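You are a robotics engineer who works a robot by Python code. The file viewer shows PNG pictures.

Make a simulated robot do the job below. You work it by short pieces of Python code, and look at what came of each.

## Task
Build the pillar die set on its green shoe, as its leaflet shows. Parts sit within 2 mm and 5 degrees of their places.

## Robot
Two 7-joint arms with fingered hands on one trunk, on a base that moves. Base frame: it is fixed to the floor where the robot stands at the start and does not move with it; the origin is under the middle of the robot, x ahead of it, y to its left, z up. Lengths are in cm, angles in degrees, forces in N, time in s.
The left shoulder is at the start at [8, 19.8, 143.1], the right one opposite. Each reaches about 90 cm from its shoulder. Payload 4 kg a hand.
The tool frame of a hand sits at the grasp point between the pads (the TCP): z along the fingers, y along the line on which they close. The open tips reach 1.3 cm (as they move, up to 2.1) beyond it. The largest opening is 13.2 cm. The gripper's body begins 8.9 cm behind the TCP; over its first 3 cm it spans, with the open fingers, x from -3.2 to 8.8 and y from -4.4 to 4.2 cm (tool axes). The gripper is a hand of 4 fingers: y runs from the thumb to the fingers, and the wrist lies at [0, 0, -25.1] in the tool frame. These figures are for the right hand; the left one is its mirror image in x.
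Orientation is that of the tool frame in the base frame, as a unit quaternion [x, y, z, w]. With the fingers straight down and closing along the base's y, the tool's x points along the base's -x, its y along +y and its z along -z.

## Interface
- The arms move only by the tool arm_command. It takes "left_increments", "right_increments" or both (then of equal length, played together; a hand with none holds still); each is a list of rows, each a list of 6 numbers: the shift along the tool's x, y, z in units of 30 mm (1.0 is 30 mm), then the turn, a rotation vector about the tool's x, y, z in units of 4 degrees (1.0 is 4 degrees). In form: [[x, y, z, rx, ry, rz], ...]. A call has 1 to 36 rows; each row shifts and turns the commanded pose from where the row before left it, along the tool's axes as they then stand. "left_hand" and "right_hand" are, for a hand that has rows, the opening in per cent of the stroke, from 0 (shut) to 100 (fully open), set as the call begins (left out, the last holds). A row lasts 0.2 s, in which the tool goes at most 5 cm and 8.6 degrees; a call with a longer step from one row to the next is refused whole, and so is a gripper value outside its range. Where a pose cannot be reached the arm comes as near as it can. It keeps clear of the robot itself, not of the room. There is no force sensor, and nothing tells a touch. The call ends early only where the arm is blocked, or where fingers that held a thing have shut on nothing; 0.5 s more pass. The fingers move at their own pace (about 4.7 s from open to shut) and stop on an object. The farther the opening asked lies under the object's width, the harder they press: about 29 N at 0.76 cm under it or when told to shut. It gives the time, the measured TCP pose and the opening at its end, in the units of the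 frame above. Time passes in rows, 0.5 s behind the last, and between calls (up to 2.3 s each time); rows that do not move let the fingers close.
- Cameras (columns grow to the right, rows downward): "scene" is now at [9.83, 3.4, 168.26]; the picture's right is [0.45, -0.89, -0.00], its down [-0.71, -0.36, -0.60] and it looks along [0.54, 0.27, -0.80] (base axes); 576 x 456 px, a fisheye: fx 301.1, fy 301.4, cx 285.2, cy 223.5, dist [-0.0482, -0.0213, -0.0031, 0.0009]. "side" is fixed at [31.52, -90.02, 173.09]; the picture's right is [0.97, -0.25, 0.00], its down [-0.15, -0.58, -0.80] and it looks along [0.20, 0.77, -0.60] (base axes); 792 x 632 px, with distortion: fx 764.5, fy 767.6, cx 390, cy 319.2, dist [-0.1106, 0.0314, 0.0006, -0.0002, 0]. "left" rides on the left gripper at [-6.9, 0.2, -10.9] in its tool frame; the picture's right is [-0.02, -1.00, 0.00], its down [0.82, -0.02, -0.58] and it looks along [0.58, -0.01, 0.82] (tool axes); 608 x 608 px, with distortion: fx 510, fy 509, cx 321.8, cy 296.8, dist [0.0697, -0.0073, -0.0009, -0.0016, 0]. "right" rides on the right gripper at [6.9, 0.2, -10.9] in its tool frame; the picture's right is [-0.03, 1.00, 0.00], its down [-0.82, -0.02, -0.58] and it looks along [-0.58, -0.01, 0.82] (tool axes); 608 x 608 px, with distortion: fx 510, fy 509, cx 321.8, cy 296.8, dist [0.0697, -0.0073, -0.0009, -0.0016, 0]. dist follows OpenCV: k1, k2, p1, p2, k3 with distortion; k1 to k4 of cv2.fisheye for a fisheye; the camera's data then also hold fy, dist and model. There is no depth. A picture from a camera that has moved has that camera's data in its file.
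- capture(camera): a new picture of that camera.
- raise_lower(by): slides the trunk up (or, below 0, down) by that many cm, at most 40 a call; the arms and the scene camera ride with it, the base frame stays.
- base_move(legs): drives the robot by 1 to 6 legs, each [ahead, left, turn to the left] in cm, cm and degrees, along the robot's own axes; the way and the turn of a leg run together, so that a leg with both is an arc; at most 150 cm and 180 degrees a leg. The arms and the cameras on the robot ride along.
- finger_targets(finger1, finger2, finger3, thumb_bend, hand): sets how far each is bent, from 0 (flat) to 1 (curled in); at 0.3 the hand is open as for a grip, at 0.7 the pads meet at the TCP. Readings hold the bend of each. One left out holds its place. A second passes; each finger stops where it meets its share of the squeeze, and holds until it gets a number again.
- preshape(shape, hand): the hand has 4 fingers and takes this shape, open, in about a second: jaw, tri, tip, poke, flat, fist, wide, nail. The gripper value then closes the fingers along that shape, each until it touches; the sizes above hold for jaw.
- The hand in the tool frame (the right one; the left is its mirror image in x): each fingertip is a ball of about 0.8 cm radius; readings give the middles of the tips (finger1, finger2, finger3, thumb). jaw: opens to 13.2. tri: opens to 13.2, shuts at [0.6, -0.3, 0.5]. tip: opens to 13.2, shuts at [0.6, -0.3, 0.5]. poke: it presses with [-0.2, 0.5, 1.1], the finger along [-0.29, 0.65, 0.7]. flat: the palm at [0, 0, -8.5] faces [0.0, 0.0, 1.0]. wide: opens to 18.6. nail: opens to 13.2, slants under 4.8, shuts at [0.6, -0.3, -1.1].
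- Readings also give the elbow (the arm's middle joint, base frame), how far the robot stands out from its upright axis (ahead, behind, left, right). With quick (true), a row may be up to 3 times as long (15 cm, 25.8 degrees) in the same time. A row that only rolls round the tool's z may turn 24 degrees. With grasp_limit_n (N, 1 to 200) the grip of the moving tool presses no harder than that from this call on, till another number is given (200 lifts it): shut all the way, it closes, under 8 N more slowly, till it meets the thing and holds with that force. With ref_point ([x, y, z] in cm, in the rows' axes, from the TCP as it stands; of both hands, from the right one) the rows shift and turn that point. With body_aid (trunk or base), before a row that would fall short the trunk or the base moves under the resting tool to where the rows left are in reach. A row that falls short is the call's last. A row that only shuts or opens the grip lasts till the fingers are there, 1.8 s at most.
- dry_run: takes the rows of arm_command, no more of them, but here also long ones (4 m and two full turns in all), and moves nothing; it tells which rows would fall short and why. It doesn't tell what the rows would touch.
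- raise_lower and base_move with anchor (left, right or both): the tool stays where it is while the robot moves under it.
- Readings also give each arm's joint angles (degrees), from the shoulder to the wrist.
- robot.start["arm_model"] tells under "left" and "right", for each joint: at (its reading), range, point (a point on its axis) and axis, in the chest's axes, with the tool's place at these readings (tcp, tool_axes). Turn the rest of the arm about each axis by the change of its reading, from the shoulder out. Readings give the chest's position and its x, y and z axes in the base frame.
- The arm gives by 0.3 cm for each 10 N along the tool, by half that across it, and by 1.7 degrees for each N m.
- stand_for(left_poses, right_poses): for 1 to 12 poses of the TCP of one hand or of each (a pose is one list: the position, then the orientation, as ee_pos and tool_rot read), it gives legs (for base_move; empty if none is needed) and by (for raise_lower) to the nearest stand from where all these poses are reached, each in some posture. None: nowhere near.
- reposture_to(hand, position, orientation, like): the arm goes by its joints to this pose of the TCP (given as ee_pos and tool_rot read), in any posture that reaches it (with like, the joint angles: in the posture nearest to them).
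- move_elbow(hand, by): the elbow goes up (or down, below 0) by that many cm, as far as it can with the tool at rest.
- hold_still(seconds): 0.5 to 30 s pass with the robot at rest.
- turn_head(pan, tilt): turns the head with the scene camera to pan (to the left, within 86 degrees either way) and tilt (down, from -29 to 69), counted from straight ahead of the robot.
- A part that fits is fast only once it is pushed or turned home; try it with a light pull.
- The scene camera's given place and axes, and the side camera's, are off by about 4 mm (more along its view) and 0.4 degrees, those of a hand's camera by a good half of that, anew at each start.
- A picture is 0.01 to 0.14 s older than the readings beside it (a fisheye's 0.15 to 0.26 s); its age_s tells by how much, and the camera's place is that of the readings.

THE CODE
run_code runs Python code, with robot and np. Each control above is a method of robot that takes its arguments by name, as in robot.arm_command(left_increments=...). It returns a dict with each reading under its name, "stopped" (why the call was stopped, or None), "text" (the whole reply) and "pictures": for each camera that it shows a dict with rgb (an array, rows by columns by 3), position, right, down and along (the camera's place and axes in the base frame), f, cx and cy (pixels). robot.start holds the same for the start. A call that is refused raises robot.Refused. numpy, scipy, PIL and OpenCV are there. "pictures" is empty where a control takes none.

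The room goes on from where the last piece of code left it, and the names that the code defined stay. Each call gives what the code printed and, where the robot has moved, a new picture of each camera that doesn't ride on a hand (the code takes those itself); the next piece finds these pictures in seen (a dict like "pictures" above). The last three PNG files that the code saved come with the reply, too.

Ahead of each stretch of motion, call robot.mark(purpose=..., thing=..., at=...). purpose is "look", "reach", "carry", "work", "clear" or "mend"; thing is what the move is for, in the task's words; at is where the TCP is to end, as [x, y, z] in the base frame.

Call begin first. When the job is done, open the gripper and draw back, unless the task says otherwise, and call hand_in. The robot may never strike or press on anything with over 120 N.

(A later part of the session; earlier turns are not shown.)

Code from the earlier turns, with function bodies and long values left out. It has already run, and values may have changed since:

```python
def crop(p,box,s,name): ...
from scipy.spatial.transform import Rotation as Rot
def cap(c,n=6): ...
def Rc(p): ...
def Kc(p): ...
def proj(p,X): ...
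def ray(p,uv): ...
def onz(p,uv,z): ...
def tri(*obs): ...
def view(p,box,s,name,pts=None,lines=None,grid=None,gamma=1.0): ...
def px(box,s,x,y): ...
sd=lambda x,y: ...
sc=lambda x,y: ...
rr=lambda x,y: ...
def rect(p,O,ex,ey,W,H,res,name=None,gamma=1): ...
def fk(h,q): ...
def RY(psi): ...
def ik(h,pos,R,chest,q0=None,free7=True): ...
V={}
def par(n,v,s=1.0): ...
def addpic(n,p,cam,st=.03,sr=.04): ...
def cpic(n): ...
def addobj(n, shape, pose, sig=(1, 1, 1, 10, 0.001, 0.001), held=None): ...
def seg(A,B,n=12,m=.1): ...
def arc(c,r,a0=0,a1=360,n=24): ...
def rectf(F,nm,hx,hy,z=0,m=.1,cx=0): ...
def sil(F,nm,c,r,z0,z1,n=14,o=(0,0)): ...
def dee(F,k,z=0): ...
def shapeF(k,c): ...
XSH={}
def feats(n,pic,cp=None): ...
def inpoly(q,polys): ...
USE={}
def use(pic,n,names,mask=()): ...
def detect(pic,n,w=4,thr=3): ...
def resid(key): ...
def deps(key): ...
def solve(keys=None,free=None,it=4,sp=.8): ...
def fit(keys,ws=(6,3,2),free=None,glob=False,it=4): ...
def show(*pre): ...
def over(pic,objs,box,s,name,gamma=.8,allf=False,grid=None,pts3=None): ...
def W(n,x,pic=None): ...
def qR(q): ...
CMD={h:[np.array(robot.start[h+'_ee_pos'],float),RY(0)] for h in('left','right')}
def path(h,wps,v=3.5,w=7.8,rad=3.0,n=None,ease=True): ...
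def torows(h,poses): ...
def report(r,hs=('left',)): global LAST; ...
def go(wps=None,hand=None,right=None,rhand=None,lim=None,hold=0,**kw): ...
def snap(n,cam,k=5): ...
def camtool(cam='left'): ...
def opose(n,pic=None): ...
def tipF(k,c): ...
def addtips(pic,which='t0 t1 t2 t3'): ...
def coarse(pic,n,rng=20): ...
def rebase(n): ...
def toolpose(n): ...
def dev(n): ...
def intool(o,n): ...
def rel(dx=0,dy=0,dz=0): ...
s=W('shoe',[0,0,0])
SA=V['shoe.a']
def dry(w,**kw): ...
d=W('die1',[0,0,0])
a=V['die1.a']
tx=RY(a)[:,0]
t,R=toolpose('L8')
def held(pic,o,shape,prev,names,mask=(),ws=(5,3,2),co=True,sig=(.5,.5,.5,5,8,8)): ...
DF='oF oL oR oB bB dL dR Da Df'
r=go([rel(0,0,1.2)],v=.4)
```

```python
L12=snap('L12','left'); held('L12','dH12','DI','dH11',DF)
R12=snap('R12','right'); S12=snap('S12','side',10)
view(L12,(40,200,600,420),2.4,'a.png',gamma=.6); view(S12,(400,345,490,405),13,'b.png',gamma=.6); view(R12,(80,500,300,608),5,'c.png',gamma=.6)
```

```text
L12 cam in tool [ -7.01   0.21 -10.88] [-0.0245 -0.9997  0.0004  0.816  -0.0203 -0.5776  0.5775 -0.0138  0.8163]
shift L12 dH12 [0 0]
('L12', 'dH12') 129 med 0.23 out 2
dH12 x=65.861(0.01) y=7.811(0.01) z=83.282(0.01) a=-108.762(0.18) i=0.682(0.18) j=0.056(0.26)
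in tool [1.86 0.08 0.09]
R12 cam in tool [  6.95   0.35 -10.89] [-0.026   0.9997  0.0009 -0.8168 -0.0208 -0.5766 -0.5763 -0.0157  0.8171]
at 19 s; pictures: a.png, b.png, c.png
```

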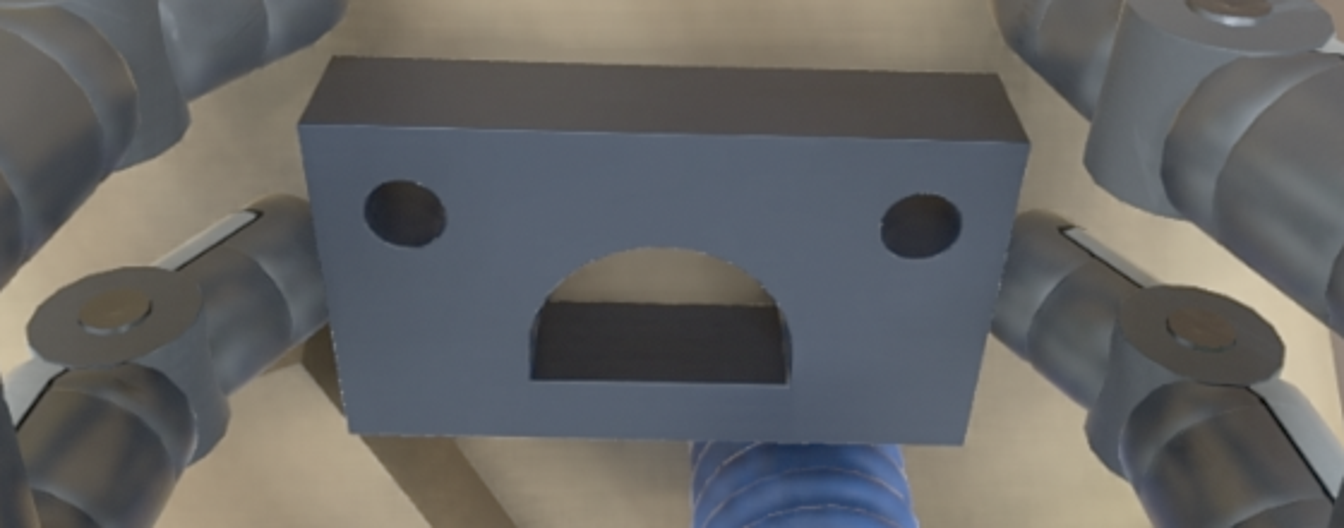

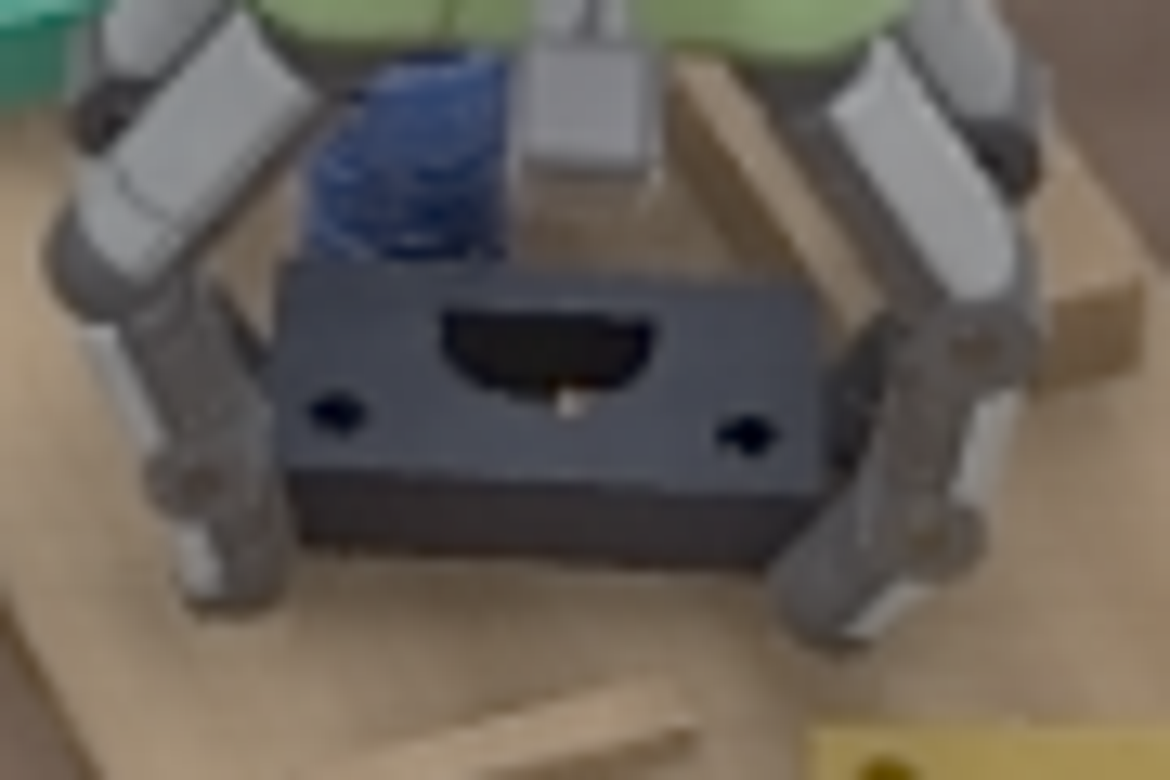

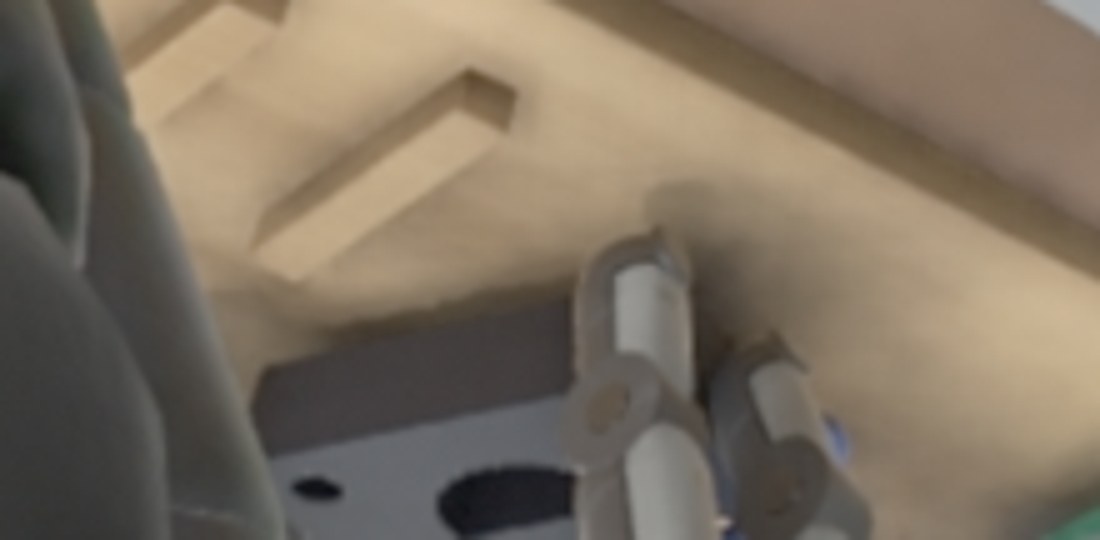

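```python
def Rz(a): return Rot.from_euler('z',a,degrees=True).as_matrix()
robot.mark(purpose='carry',thing='die block',at=[49.0,5.5,83.3])
ti,Ri=intool('dH12','L12'); Rt=RY(SA); pt=s-Rt@np.array([ti[0],ti[1],0])
w=[(CMD['left'][0]+[-2,-.3,1.0],a+6),((pt[0],pt[1],84.45),SA)]
if dry(w,v=1.3,w=6.5):
    r=go(w,v=1.3,w=6.5)
    L13=snap('L13','left'); R13=snap('R13','right')
    over('L13',['dH12','shoe'],(0,0,608,608),2,'a.png'); over('R13',['shoe'],(180,330,500,608),3,'b.png')
```

```text
Traceback (most recent call last):
  File "code25", line 6, in <module>
    if dry(w,v=1.3,w=6.5):
       ~~~^^^^^^^^^^^^^^^
TypeError: dry() got multiple values for argument 'w'
at 19 s; pictures: none, as the robot has not moved
```

```python
def dry(wps,**kw): 
    t=robot.dry_run(left_increments=torows('left',path('left',wps,**kw)))['text']; ok=t.startswith('every row')
    if not ok: print(t)
    return ok
if dry(w,v=1.3,w=6.5):
    r=go(w,v=1.3,w=6.5)
    L13=snap('L13','left'); R13=snap('R13','right')
    over('L13',['dH12','shoe'],(0,0,608,608),2,'a.png'); over('R13',['shoe'],(180,330,500,608),3,'b.png')
```

```text
rows 21
left t 24.0 pos [49.05  5.48 84.5 ] meas-cmd [ 0.07 -0.05  0.05] rot [ 0.   -0.11 -0.28] gap 6.54 stop None
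   q [-27.6, -34.3, 55.3, 77.0, 41.6, -121.2, 161.4] chest [13.95, -0.09, 137.26] tips [[-1.77, 3.99, 0.53], [1.79, 4.25, 0.49], [1.79, -4.23, 0.54], [-1.8, -3.94, 0.46]]
L13 cam in tool [ -6.95   0.2  -10.92] [-0.0247 -0.9997 -0.0003  0.8159 -0.0199 -0.5779  0.5777 -0.0145  0.8161]
R13 cam in tool [  7.12   0.22 -11.03] [-0.0254  0.9997  0.0022 -0.8155 -0.0194 -0.5785 -0.5783 -0.0165  0.8157]
at 24 s; pictures: scene, side, a.png, b.png
```

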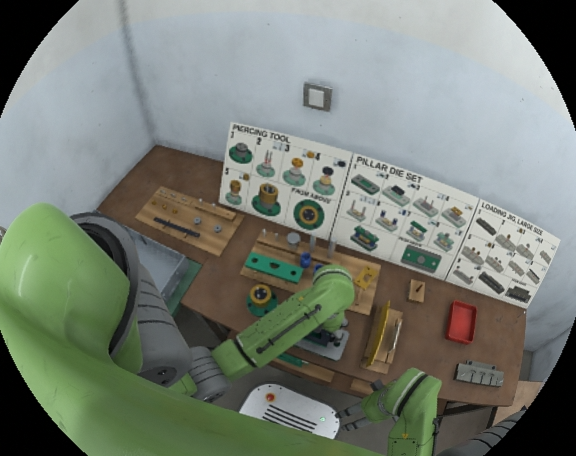

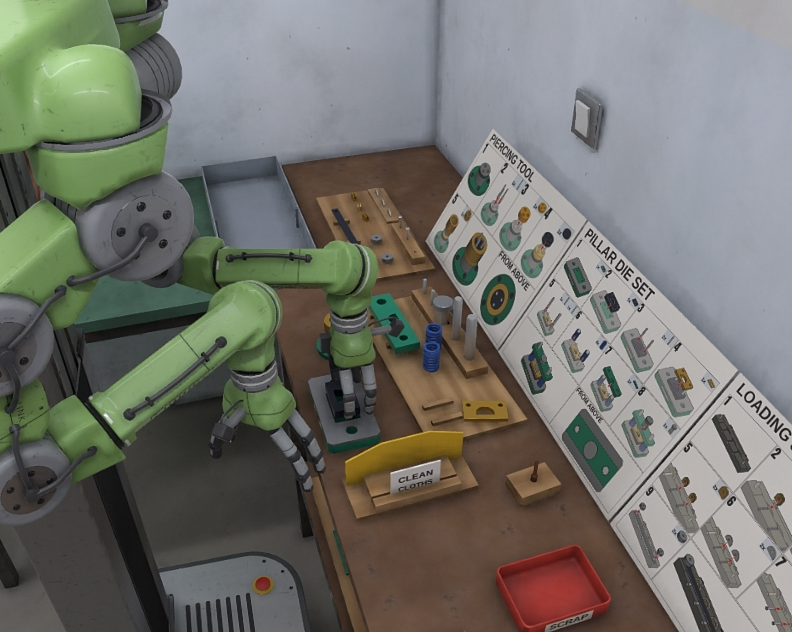

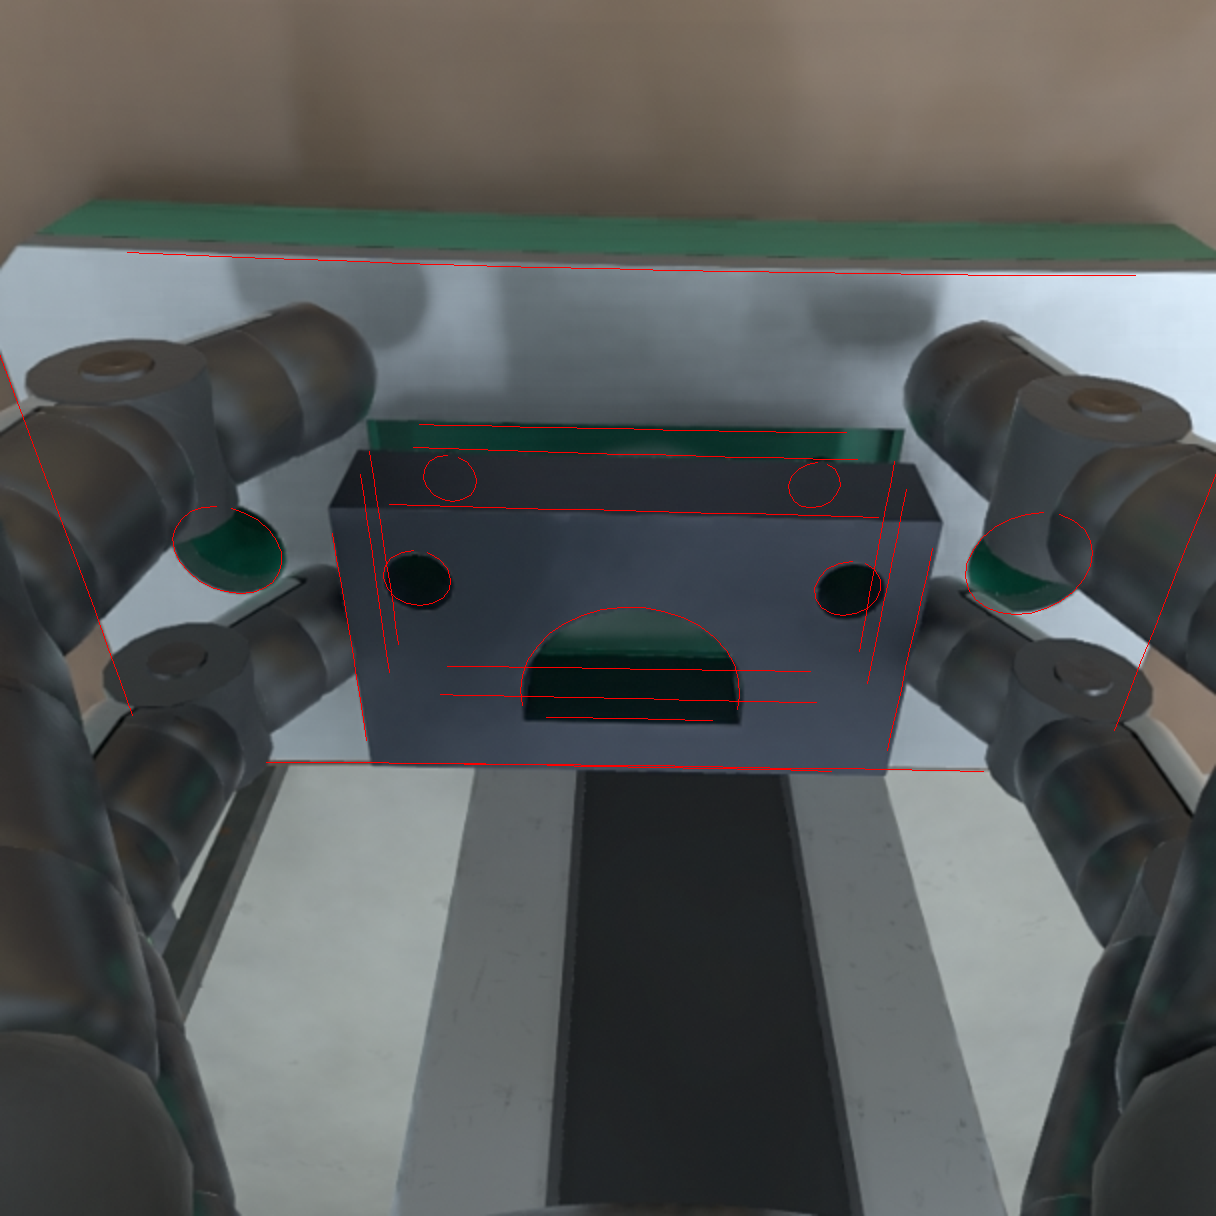

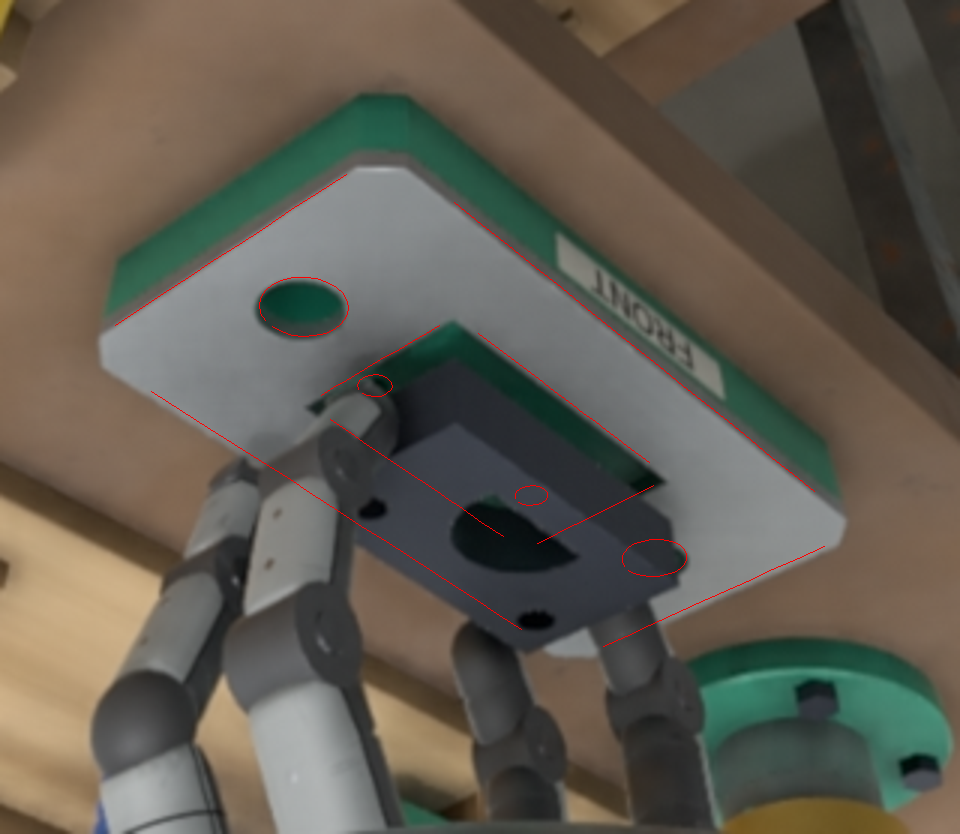

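```python
def P2(pts,box=(0,0),s=2): return [(box[0]+x/s,box[1]+y/s) for x,y in pts]
RB=(180,330,500,608)
mL=[P2([(0,330),(300,290),(385,370),(250,500),(205,545),(150,530),(60,660),(0,660)]),P2([(1216,380),(980,310),(895,390),(985,520),(1000,575),(1060,592),(1216,720)]),P2([(325,450),(945,460),(945,780),(325,780)]),P2([(0,640),(330,560),(330,700),(275,720),(275,800),(0,800)]),P2([(1216,640),(945,570),(945,700),(980,720),(980,800),(1216,800)])]
use('L13','shoe','oB pB hL hR oF',mL)
mR=[P2([(200,470),(345,385),(405,400),(460,350),(680,515),(685,590),(700,680),(700,834),(60,834)],RB,3)]
use('R13','shoe','oB oF oR oL pF hR',mR)
fit([('L13','shoe'),('R13','shoe')],(5,3,2),['L13','R13'])
held('L13','dH13','DI','dH12',DF)
use('R13','dH13','oF bF oL oB dL dR Da Df',[P2([(200,470),(345,385),(405,400),(400,460),(355,490),(355,834),(60,834)],RB,3)])
fit([('L13','shoe'),('R13','shoe'),('L13','dH13'),('R13','dH13')],(3,2),['L13','R13','dH13']); show('dH13','shoe'); dev('L13')
over('L13',['dH13','shoe'],(0,0,608,608),2,'a.png'); over('R13',['shoe','dH13'],RB,3,'b.png')
```

```text
('L13', 'shoe') 50 med 0.25 out 7
('R13', 'shoe') 76 med 0.15 out 0
shift L13 dH13 [1 2]
('L13', 'dH13') 128 med 0.22 out 2
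dH13 x=47.186(0.01) y=5.522(0.00) z=84.522(0.01) a=1.892(0.16) i=-0.031(0.24) j=0.811(0.16)
in tool [1.86 0.04 0.01]
('L13', 'shoe') 49 med 0.43 out 8
('R13', 'shoe') 76 med 0.16 out 0
('L13', 'dH13') 128 med 0.23 out 2
('R13', 'dH13') 110 med 0.31 out 3
dH13 x=47.149(0.01) y=5.539(0.01) z=84.451(0.01) a=1.878(0.11) i=-0.001(0.15) j=0.763(0.16)
shoe x=47.118(0.07) y=5.534(0.08) z=81.941(0.10) a=2.338(0.13) i=0.000(0.00) j=0.000(0.00)
L13 true-cmd [0.04 0.03 0.03] [ 0.07 -0.1  -0.27]
at 24 s; pictures: a.png, b.png
```

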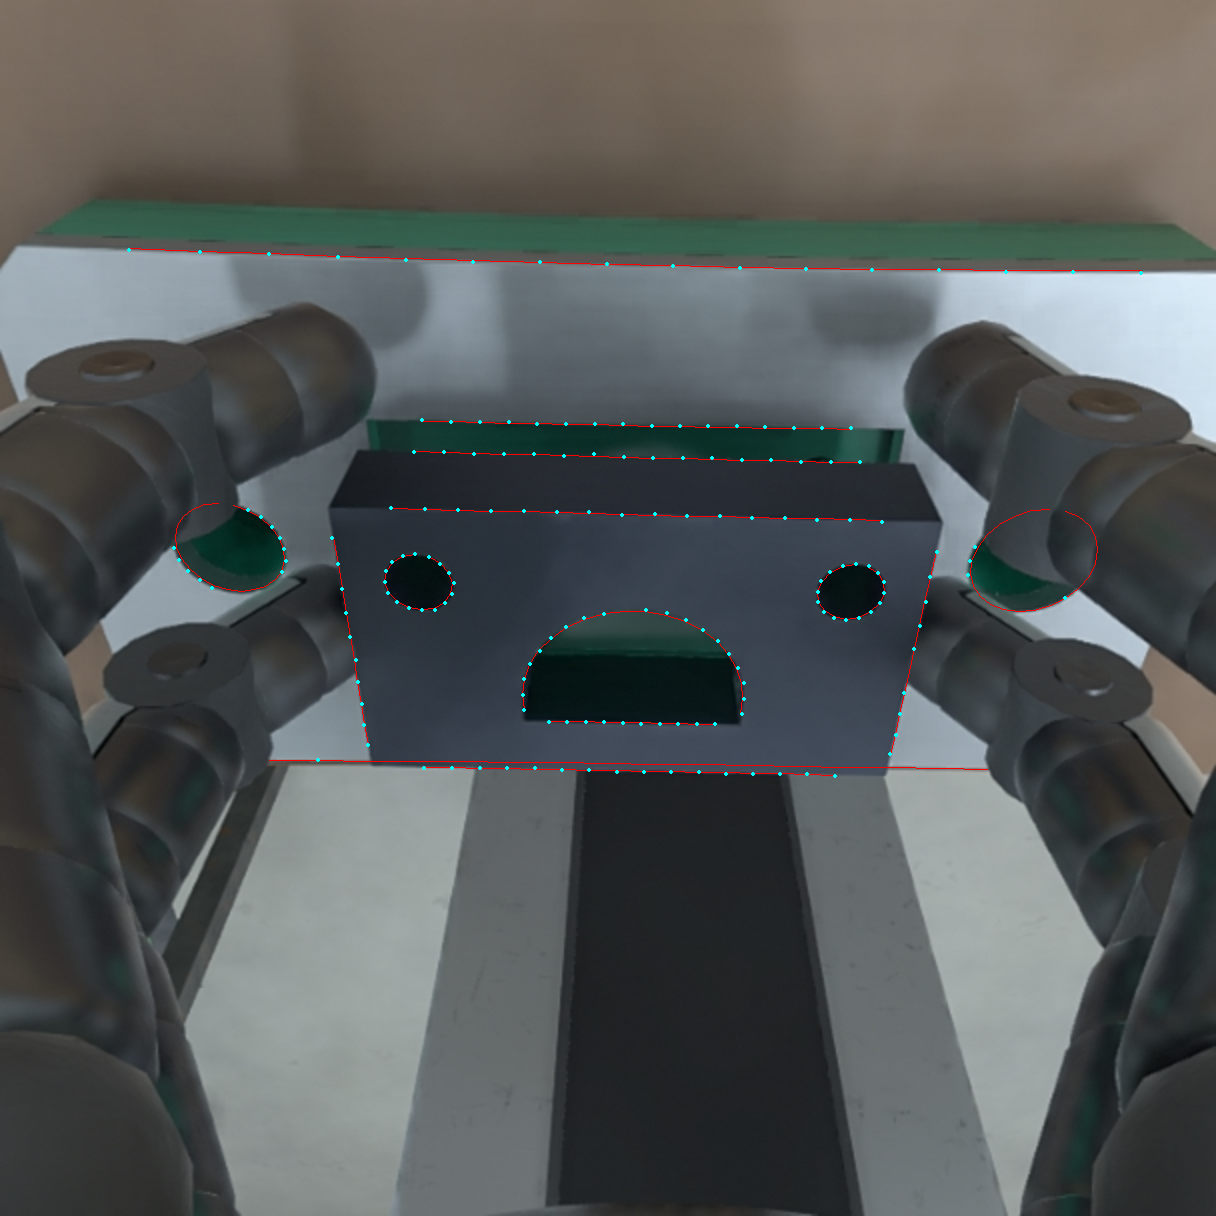

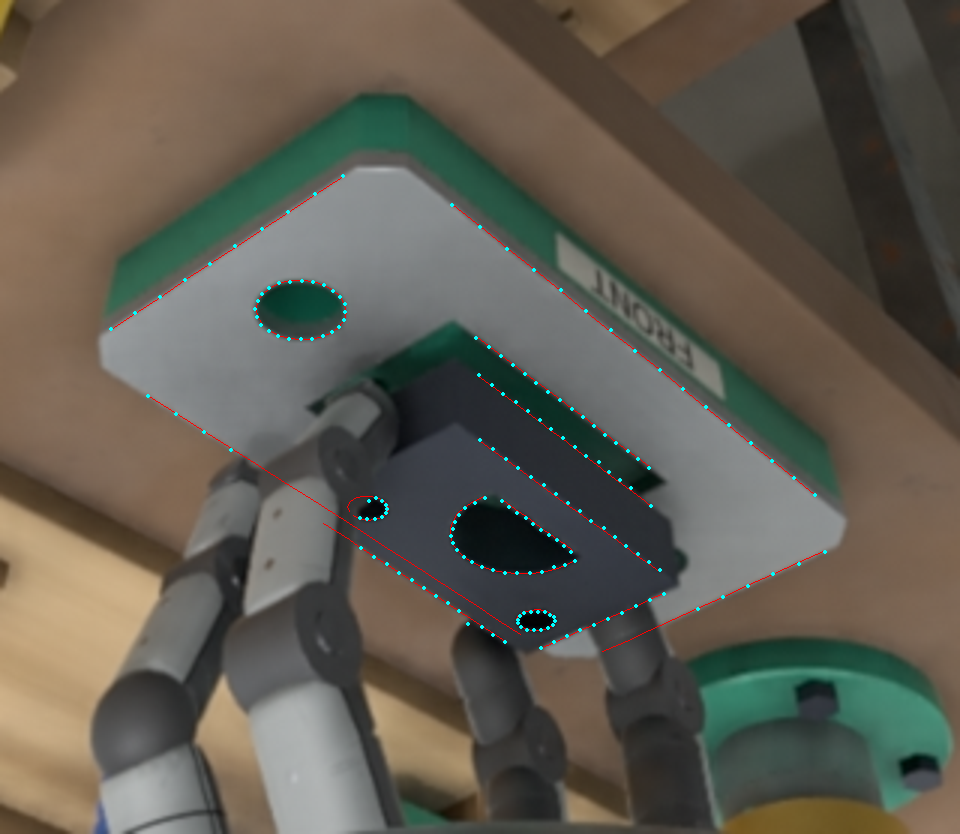

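```python
def aim(o,tt,Rt,ref=(0,0,0)):
    t,R=opose(o); t=t+R@np.array(ref,float); M=Rt@R.T; return (np.array(tt)+M@(CMD['left'][0]-t),M@CMD['left'][1])
w=[aim('dH13',s+[0,0,1.57+.3],Rz(SA)),aim('dH13',s+[0,0,1.57-.2],Rz(SA))]
r=go(w,v=.3,rad=0)
L14=snap('L14','left'); R14=snap('R14','right')
use('R14','shoe','oF oR oL hR',mR); use('L14','shoe','oB hL hR',mL); fit([('R14','shoe'),('L14','shoe')],(5,3,2),['R14','L14'])
held('L14','dH14','DI','dH13',DF)
mR2=[P2([(200,440),(345,355),(405,370),(400,430),(355,460),(355,834),(60,834)],RB,3)]
use('R14','dH14','oF oL oB dL Da Df',mR2)
fit([('L14','shoe'),('R14','shoe'),('L14','dH14'),('R14','dH14')],(3,2),['L14','R14','dH14']); show('dH14'); dev('L14')
over('L14',['dH14','shoe'],(0,0,608,608),2,'a.png'); over('R14',['shoe','dH14'],RB,3,'b.png')
```

```text
rows 4
left t 25.3 pos [48.97  5.38 83.55] meas-cmd [ 0.02 -0.16  0.22] rot [ 0.24  0.2  -0.28] gap 6.53 stop None
   q [-27.9, -33.8, 53.6, 77.4, 40.2, -119.3, 161.1] chest [13.78, -0.01, 136.96] tips [[-1.77, 3.99, 0.53], [1.79, 4.25, 0.49], [1.79, -4.23, 0.54], [-1.8, -3.94, 0.46]]
L14 cam in tool [ -6.93   0.39 -11.09] [-0.027  -0.9996 -0.0021  0.816  -0.0208 -0.5776  0.5774 -0.0173  0.8163]
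R14 cam in tool [  7.1    0.16 -11.08] [-0.0246  0.9997  0.0022 -0.8163 -0.0189 -0.5774 -0.5772 -0.016   0.8165]
('R14', 'shoe') 56 med 0.22 out 0
('L14', 'shoe') 22 med 0.18 out 0
shift L14 dH14 [-1  0]
('L14', 'dH14') 120 med 0.19 out 1
dH14 x=47.132(0.01) y=5.531(0.00) z=83.611(0.01) a=2.520(0.17) i=-0.101(0.24) j=0.155(0.16)
in tool [ 1.86  0.07 -0.  ]
('L14', 'shoe') 24 med 0.21 out 3
('R14', 'shoe') 56 med 0.20 out 0
('L14', 'dH14') 120 med 0.19 out 1
('R14', 'dH14') 85 med 0.29 out 1
dH14 x=47.096(0.01) y=5.570(0.02) z=83.519(0.01) a=2.472(0.13) i=-0.028(0.17) j=0.063(0.17)
L14 true-cmd [0.01 0.04 0.21] [ 0.21  0.15 -0.2 ]
at 25 s; pictures: scene, side, a.png, b.png
```

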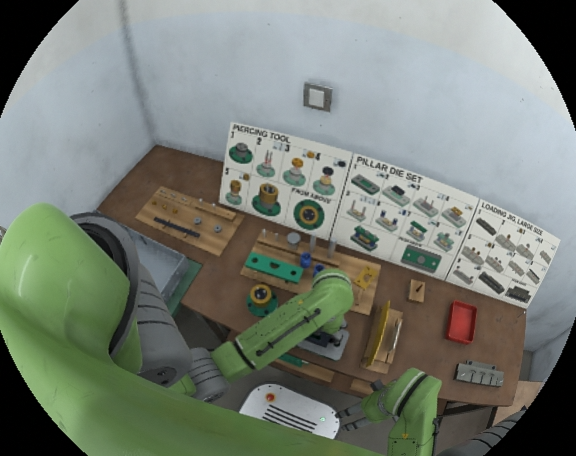

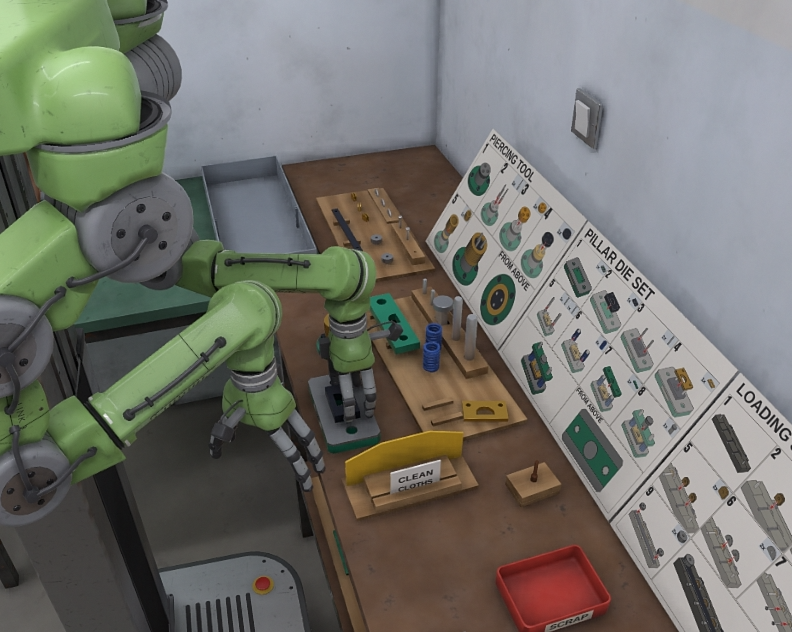

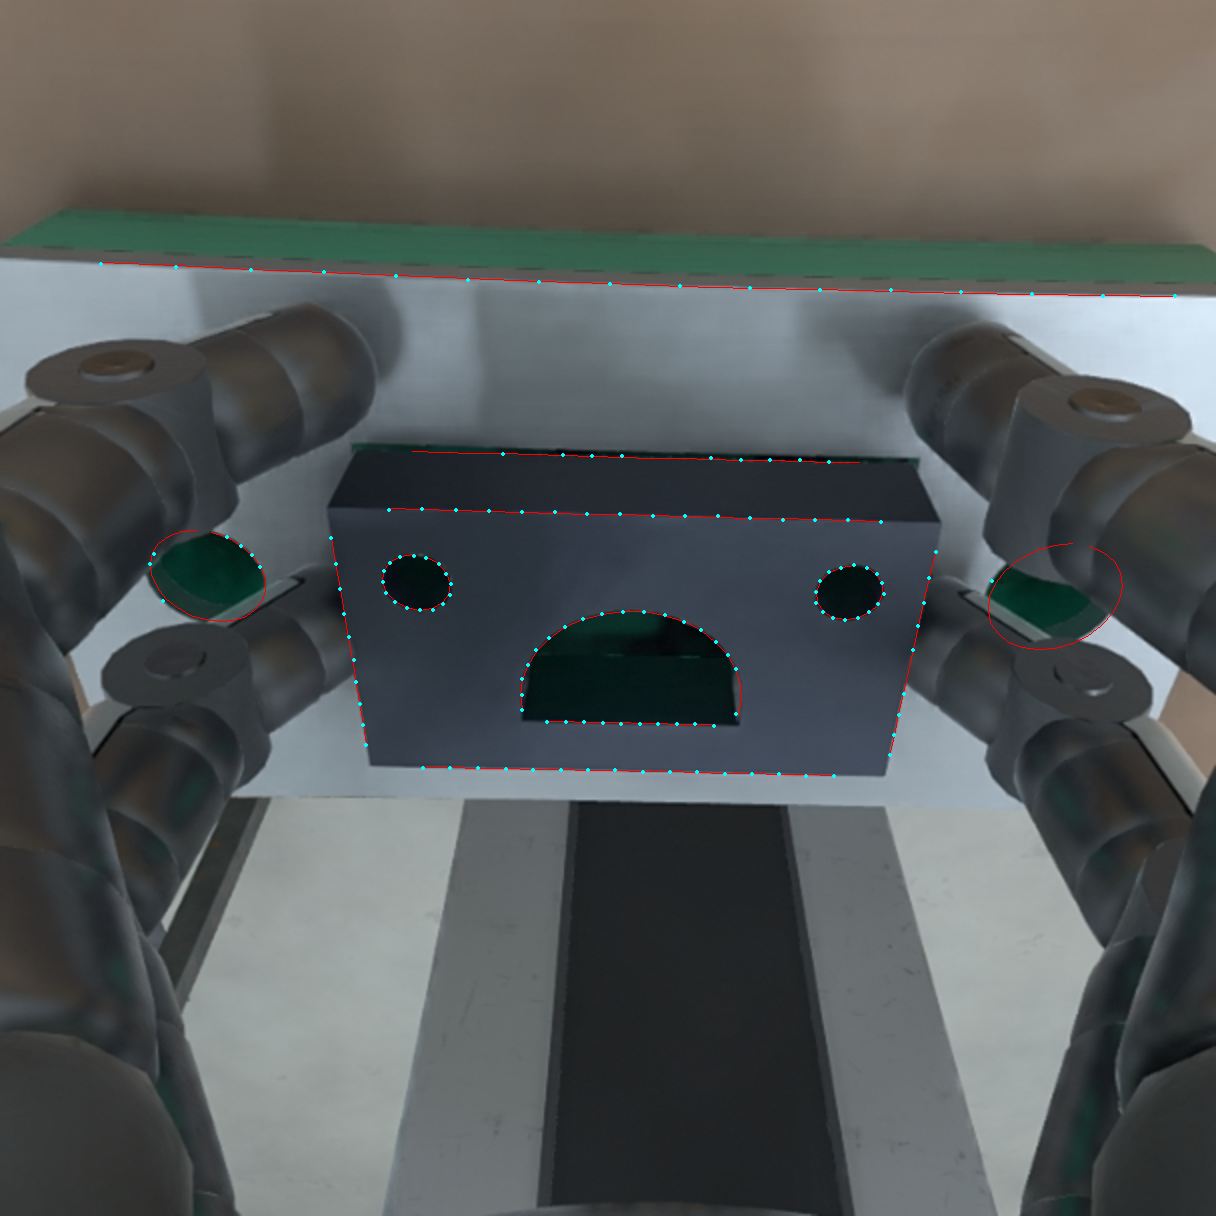

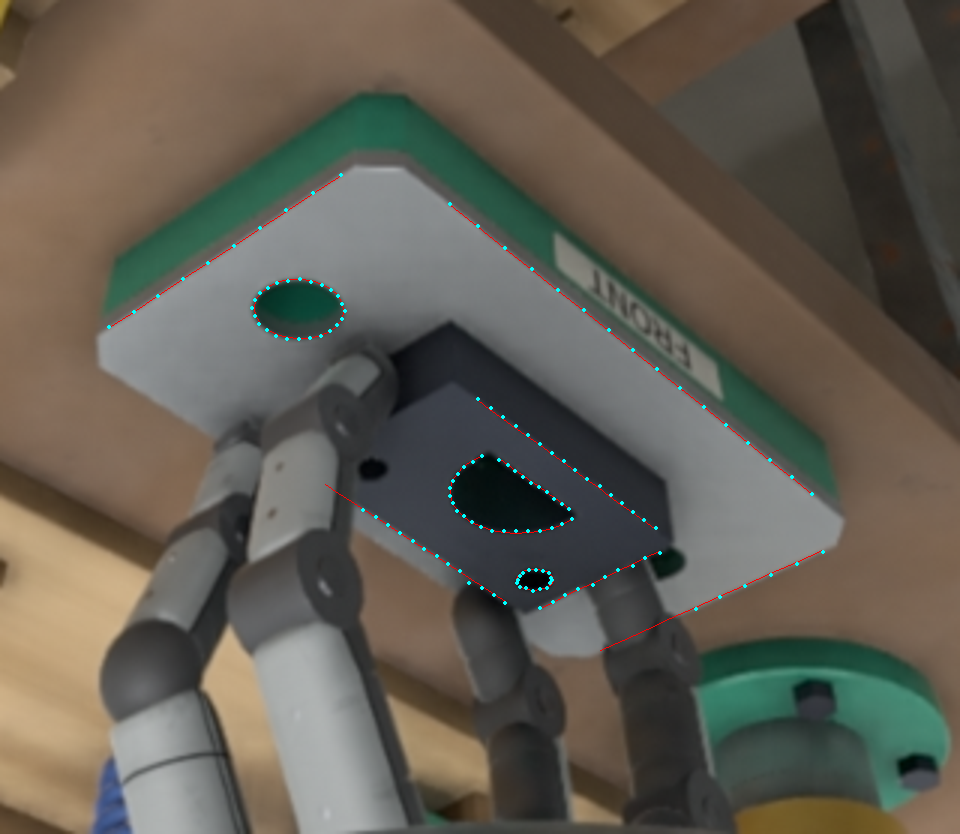

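```python
robot.mark(purpose='clear',thing='die block',at=[49.0,5.5,83.4])
r=go([rel(.05,-.02,.05)],hand=66,hold=1)
L15=snap('L15','left'); R15=snap('R15','right')
view(L15,(0,0,608,608),2,'a.png',gamma=.8); view(R15,RB,3,'b.png',gamma=.8)
```

```text
rows 2
left t 28.7 pos [49.01  5.32 83.62] meas-cmd [ 0.01 -0.2   0.24] rot [ 0.47  0.2  -0.16] gap 8.78 stop None
   q [-28.2, -33.5, 53.6, 77.0, 40.1, -119.6, 161.5] chest [13.83, -0.07, 137.06] tips [[-1.76, 5.2, 0.52], [1.82, 5.14, 0.47], [1.88, -5.28, 0.6], [-1.82, -5.09, 0.5]]
L15 cam in tool [ -6.95   0.24 -10.81] [-0.0238 -0.9997 -0.0006  0.8148 -0.0191 -0.5795  0.5793 -0.0143  0.815 ]
R15 cam in tool [  7.1    0.16 -11.09] [-0.0254  0.9997  0.0016 -0.8164 -0.0198 -0.5772 -0.577  -0.0159  0.8166]
at 29 s; pictures: scene, side, a.png, b.png
```

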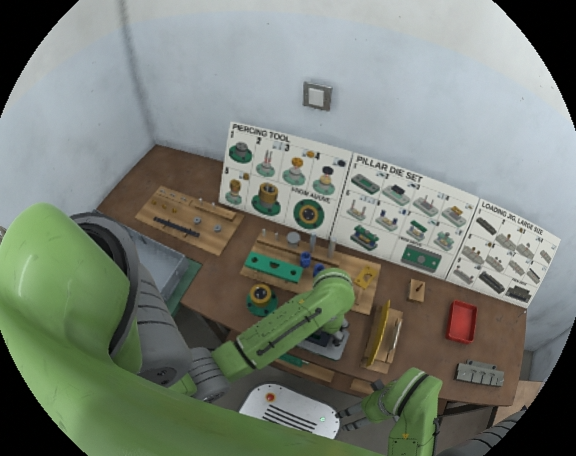

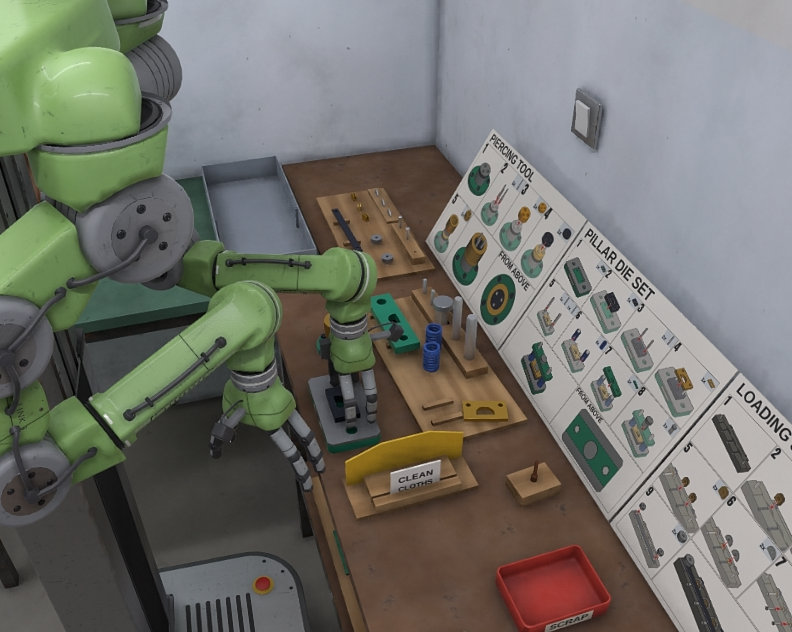

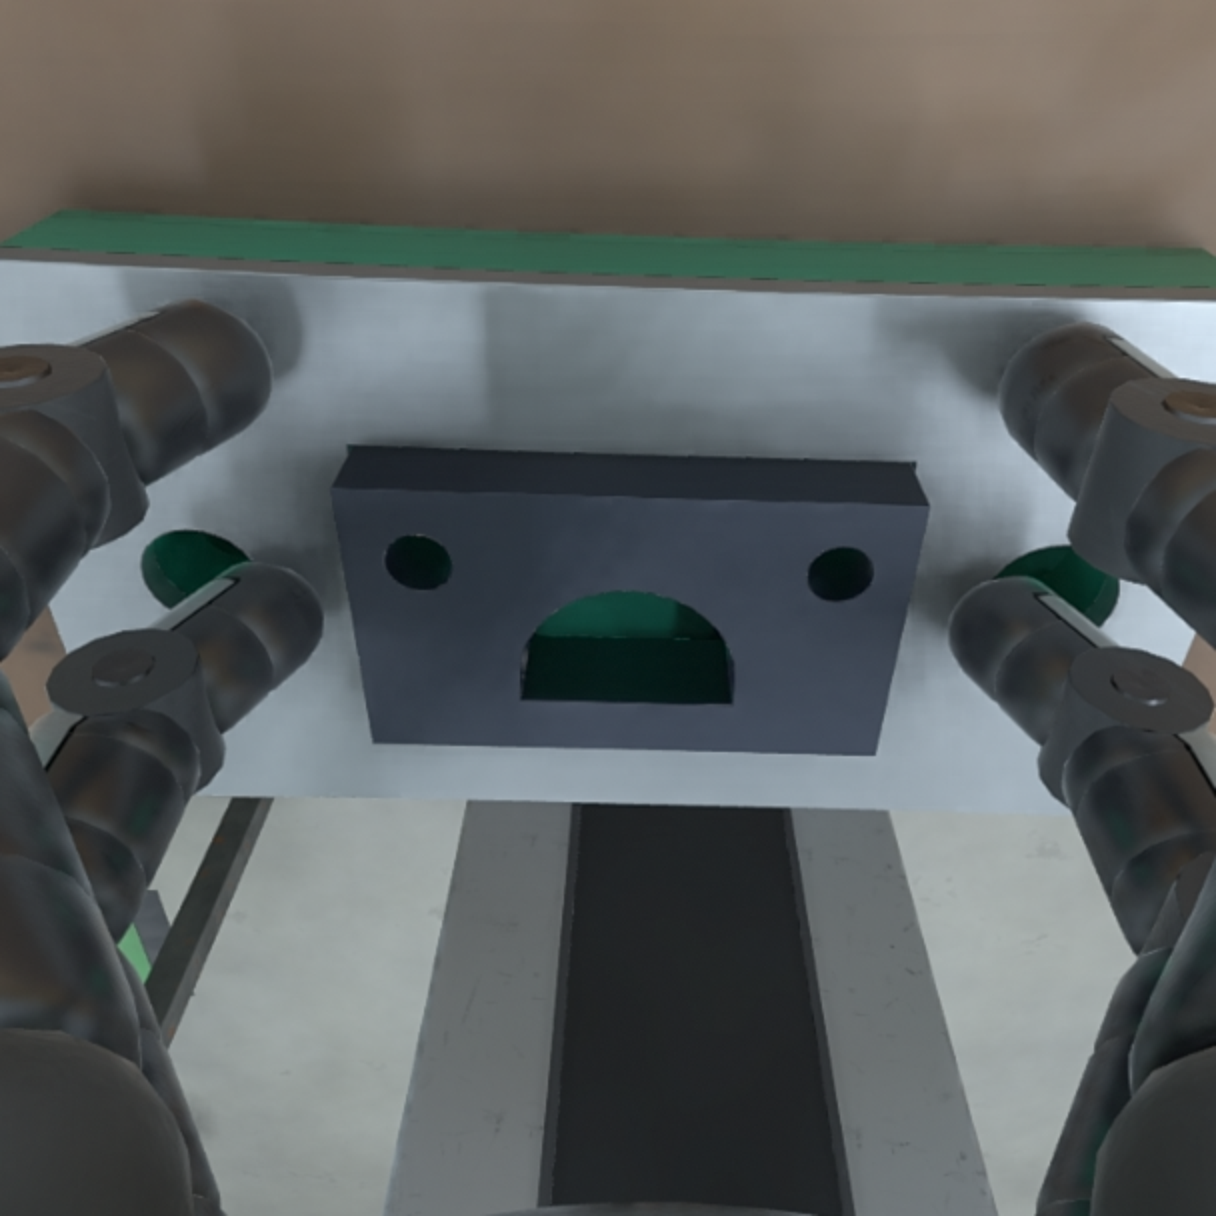

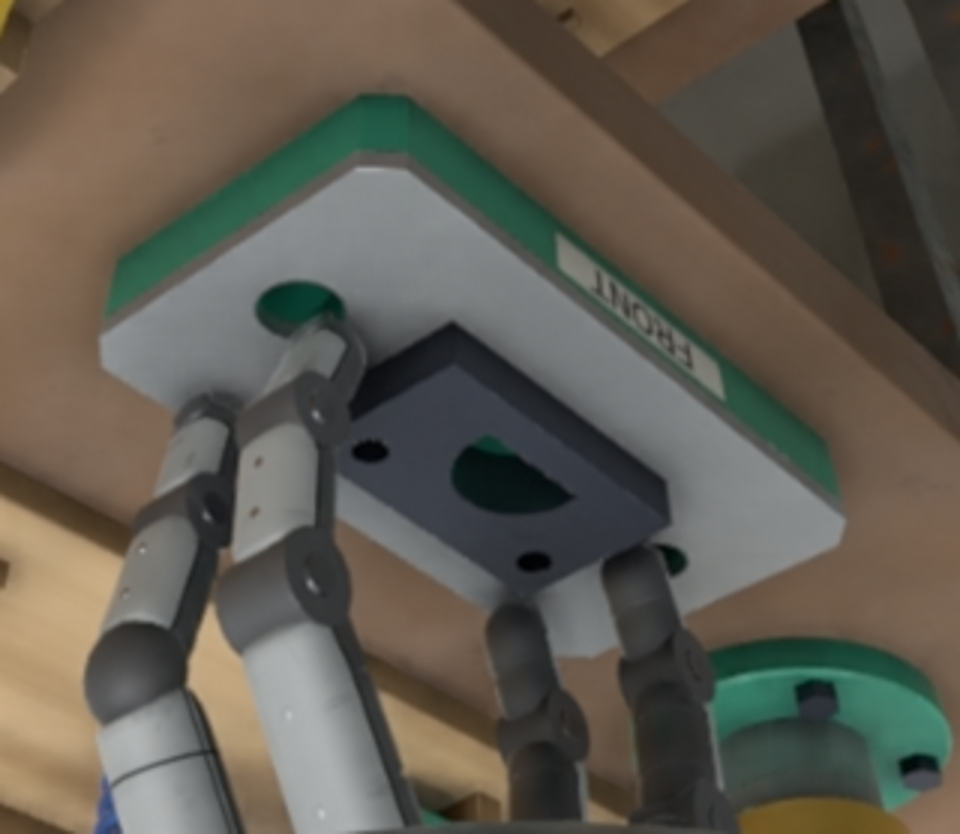

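```python
addobj('die','DI',[s[0],s[1],s[2]+1.08,SA],sig=(.3,.3,.3,2,2,2))
use('R15','shoe','oF oR oL hR',[P2([(280,335),(345,300),(400,360),(300,450)],RB,3),P2([(590,540),(700,540),(700,700),(590,700)],RB,3)]); use('L15','shoe','oB oF pB',[P2([(0,600),(230,600),(230,850),(0,850)]),P2([(1040,600),(1216,600),(1216,850),(1040,850)])])
fit([('R15','shoe'),('L15','shoe')],(5,3),['R15','L15'])
use('L15','die','oF oL oR oB dL dR Da Df'); use('R15','die','oF oR oL oB dL dR Da Df')
K15=[k for k in USE if k[0] in('L15','R15')]
fit(K15,(5,3,2),['R15','L15','die']); show('die','shoe')
def pinF(k,c):
    F={}; g=lambda s:V[k+'.'+s]
    F['top']=arc((0,0,0),g('rt'),n=20); a=sil(F,'s',c,g('r'),-.5,-g('v'),14); sil(F,'l',c,g('r'),-1.9,-g('L')+.6,14); sil(F,'m',c,g('r'),-.5*g('L'),-g('L')+.6,14)
    F['bot']=arc((0,0,-g('L')),g('rb'),a-65,a+65,12); return F
for k,r_,rt,L,v in [('PD',.36,.28,4.4,2.5),('PS',.76,.6,10.5,8.2),('PB',.92,.76,10.5,8.2)]:
    XSH[k]=pinF; par(k+'.r',r_,.05); par(k+'.rt',rt,.1); par(k+'.rb',rt,.1); par(k+'.L',L,.5); par(k+'.v',v,1e-3)
def sprF(k,c):
    F={}; F['to']=arc((0,0,-.2),V['SP.r']); F['ti']=arc((0,0,-.2),V['SP.ri']); a=sil(F,'s',c,V['SP.r']-.03,-.5,-V['SP.L']+.5); F['bot']=arc((0,0,-V['SP.L']+.1),V['SP.r'],a-70,a+70,14); return F
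XSH['SP']=sprF; par('SP.r',1.35,.1); par('SP.ri',1.0,.1); par('SP.L',4.8,.3)
cs=lambda x,y:(cpic('S0'),px((405,270),11,x,y)); cc=lambda x,y:(cpic('C0'),px((250,190),7,x,y)); cl=lambda n,x,y:(cpic(n),px((0,0),2,x,y))
for n,o in dict(dw1=[cs(220,100),cc(237,148)],dw2=[cs(309,222),cc(318,168)],pS=[cs(587,310),cc(551,172)],pB=[cs(738,512),cl('L2',303,1106)],sp1=[cs(295,845),cl('L2',773,722)],sp2=[cs(320,637),cl('L2',735,915),cl('L8',722,935)],pu=[cs(420,345),cl('L2',655,1152)],
   dw1b=[cs(216,250),cl('L6',440,1214)],dw2b=[cs(303,378),cl('L6',408,1143)]).items(): print(n,*tri(*o))
print(onz(cpic('L2'),[px((0,0),2,763,1152)],82.65),onz(cpic('L6'),[px((0,0),2,408,1143),px((0,0),2,440,1214)],82.65))
```

```text
('R15', 'shoe') 46 med 0.25 out 0
('L15', 'shoe') 48 med 0.26 out 2
('R15', 'shoe') 46 med 0.18 out 0
('L15', 'shoe') 48 med 0.27 out 2
('L15', 'die') 113 med 0.21 out 0
('R15', 'die') 111 med 0.23 out 0
die x=47.129(0.01) y=5.531(0.02) z=83.067(0.01) a=2.342(0.12) i=0.057(0.14) j=0.025(0.16)
shoe x=47.118(0.07) y=5.534(0.08) z=81.941(0.10) a=2.338(0.13) i=0.000(0.00) j=0.000(0.00)
dw1 [70.24 34.02 85.72] [0.02, 0.02]
dw2 [70.71 29.71 85.86] [0.05, 0.05]
pS [71.65 18.04 91.49] [0.25, 0.25]
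pB [72.36 11.84 91.8 ] [0.05, 0.05]
sp1 [65.23 12.43 85.86] [0.05, 0.05]
sp2 [67.4  18.28 85.29] [0.12, 0.07, 0.06]
pu [71.02 24.18 86.84] [0.0, 0.0]
dw1b [70.14 33.71 82.55] [0.03, 0.03]
dw2b [70.44 29.11 82.76] [0.04, 0.04]
[70.12 33.43 82.65] [[70.45 29.3  82.65]
 [70.06 33.47 82.65]]
at 29 s; pictures: none, as the robot has not moved
```

```python
addobj('dA','PD',[70.2,33.8,85.75,0],sig=(.3,.3,.3,1e-3,2,2)); addobj('dB','PD',[70.6,29.5,85.75,0],sig=(.3,.3,.3,1e-3,2,2))
def tcpfor(p,psi,tool=(1.8,0,.5)):
    R=RY(psi) if np.isscalar(psi) else psi; return np.array(p,float)-R@np.array(tool,float)
g=tcpfor([70.2,33.8,85.15],20)
robot.mark(purpose='reach',thing='dowel',at=list(np.round(g,1)))
w=[rel(0,0,6),(g+[0,0,4.5],20),(g+[0,0,2.6],20)]
if dry(w):
    r=go(w,hand=18)
    L16=snap('L16','left'); over('L16',['dA','dB'],(0,0,608,608),2,'a.png')
```

```text
rows 15
left t 32.8 pos [72.12 34.41 88.35] meas-cmd [ 0.23 -0.01  0.1 ] rot [-0.13  0.09 -0.19] gap 2.43 stop None
   q [16.3, 20.2, 34.6, 39.0, 38.3, -115.2, 131.9] chest [14.01, -0.04, 137.58] tips [[-1.87, 1.95, 0.5], [1.81, 2.05, 0.57], [1.72, -1.85, 0.51], [-1.69, -2.04, 0.54]]
L16 cam in tool [ -6.86   0.14 -10.79] [-0.0247 -0.9997  0.0015  0.8153 -0.021  -0.5787  0.5785 -0.0131  0.8156]
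at 33 s; pictures: scene, side, a.png
```

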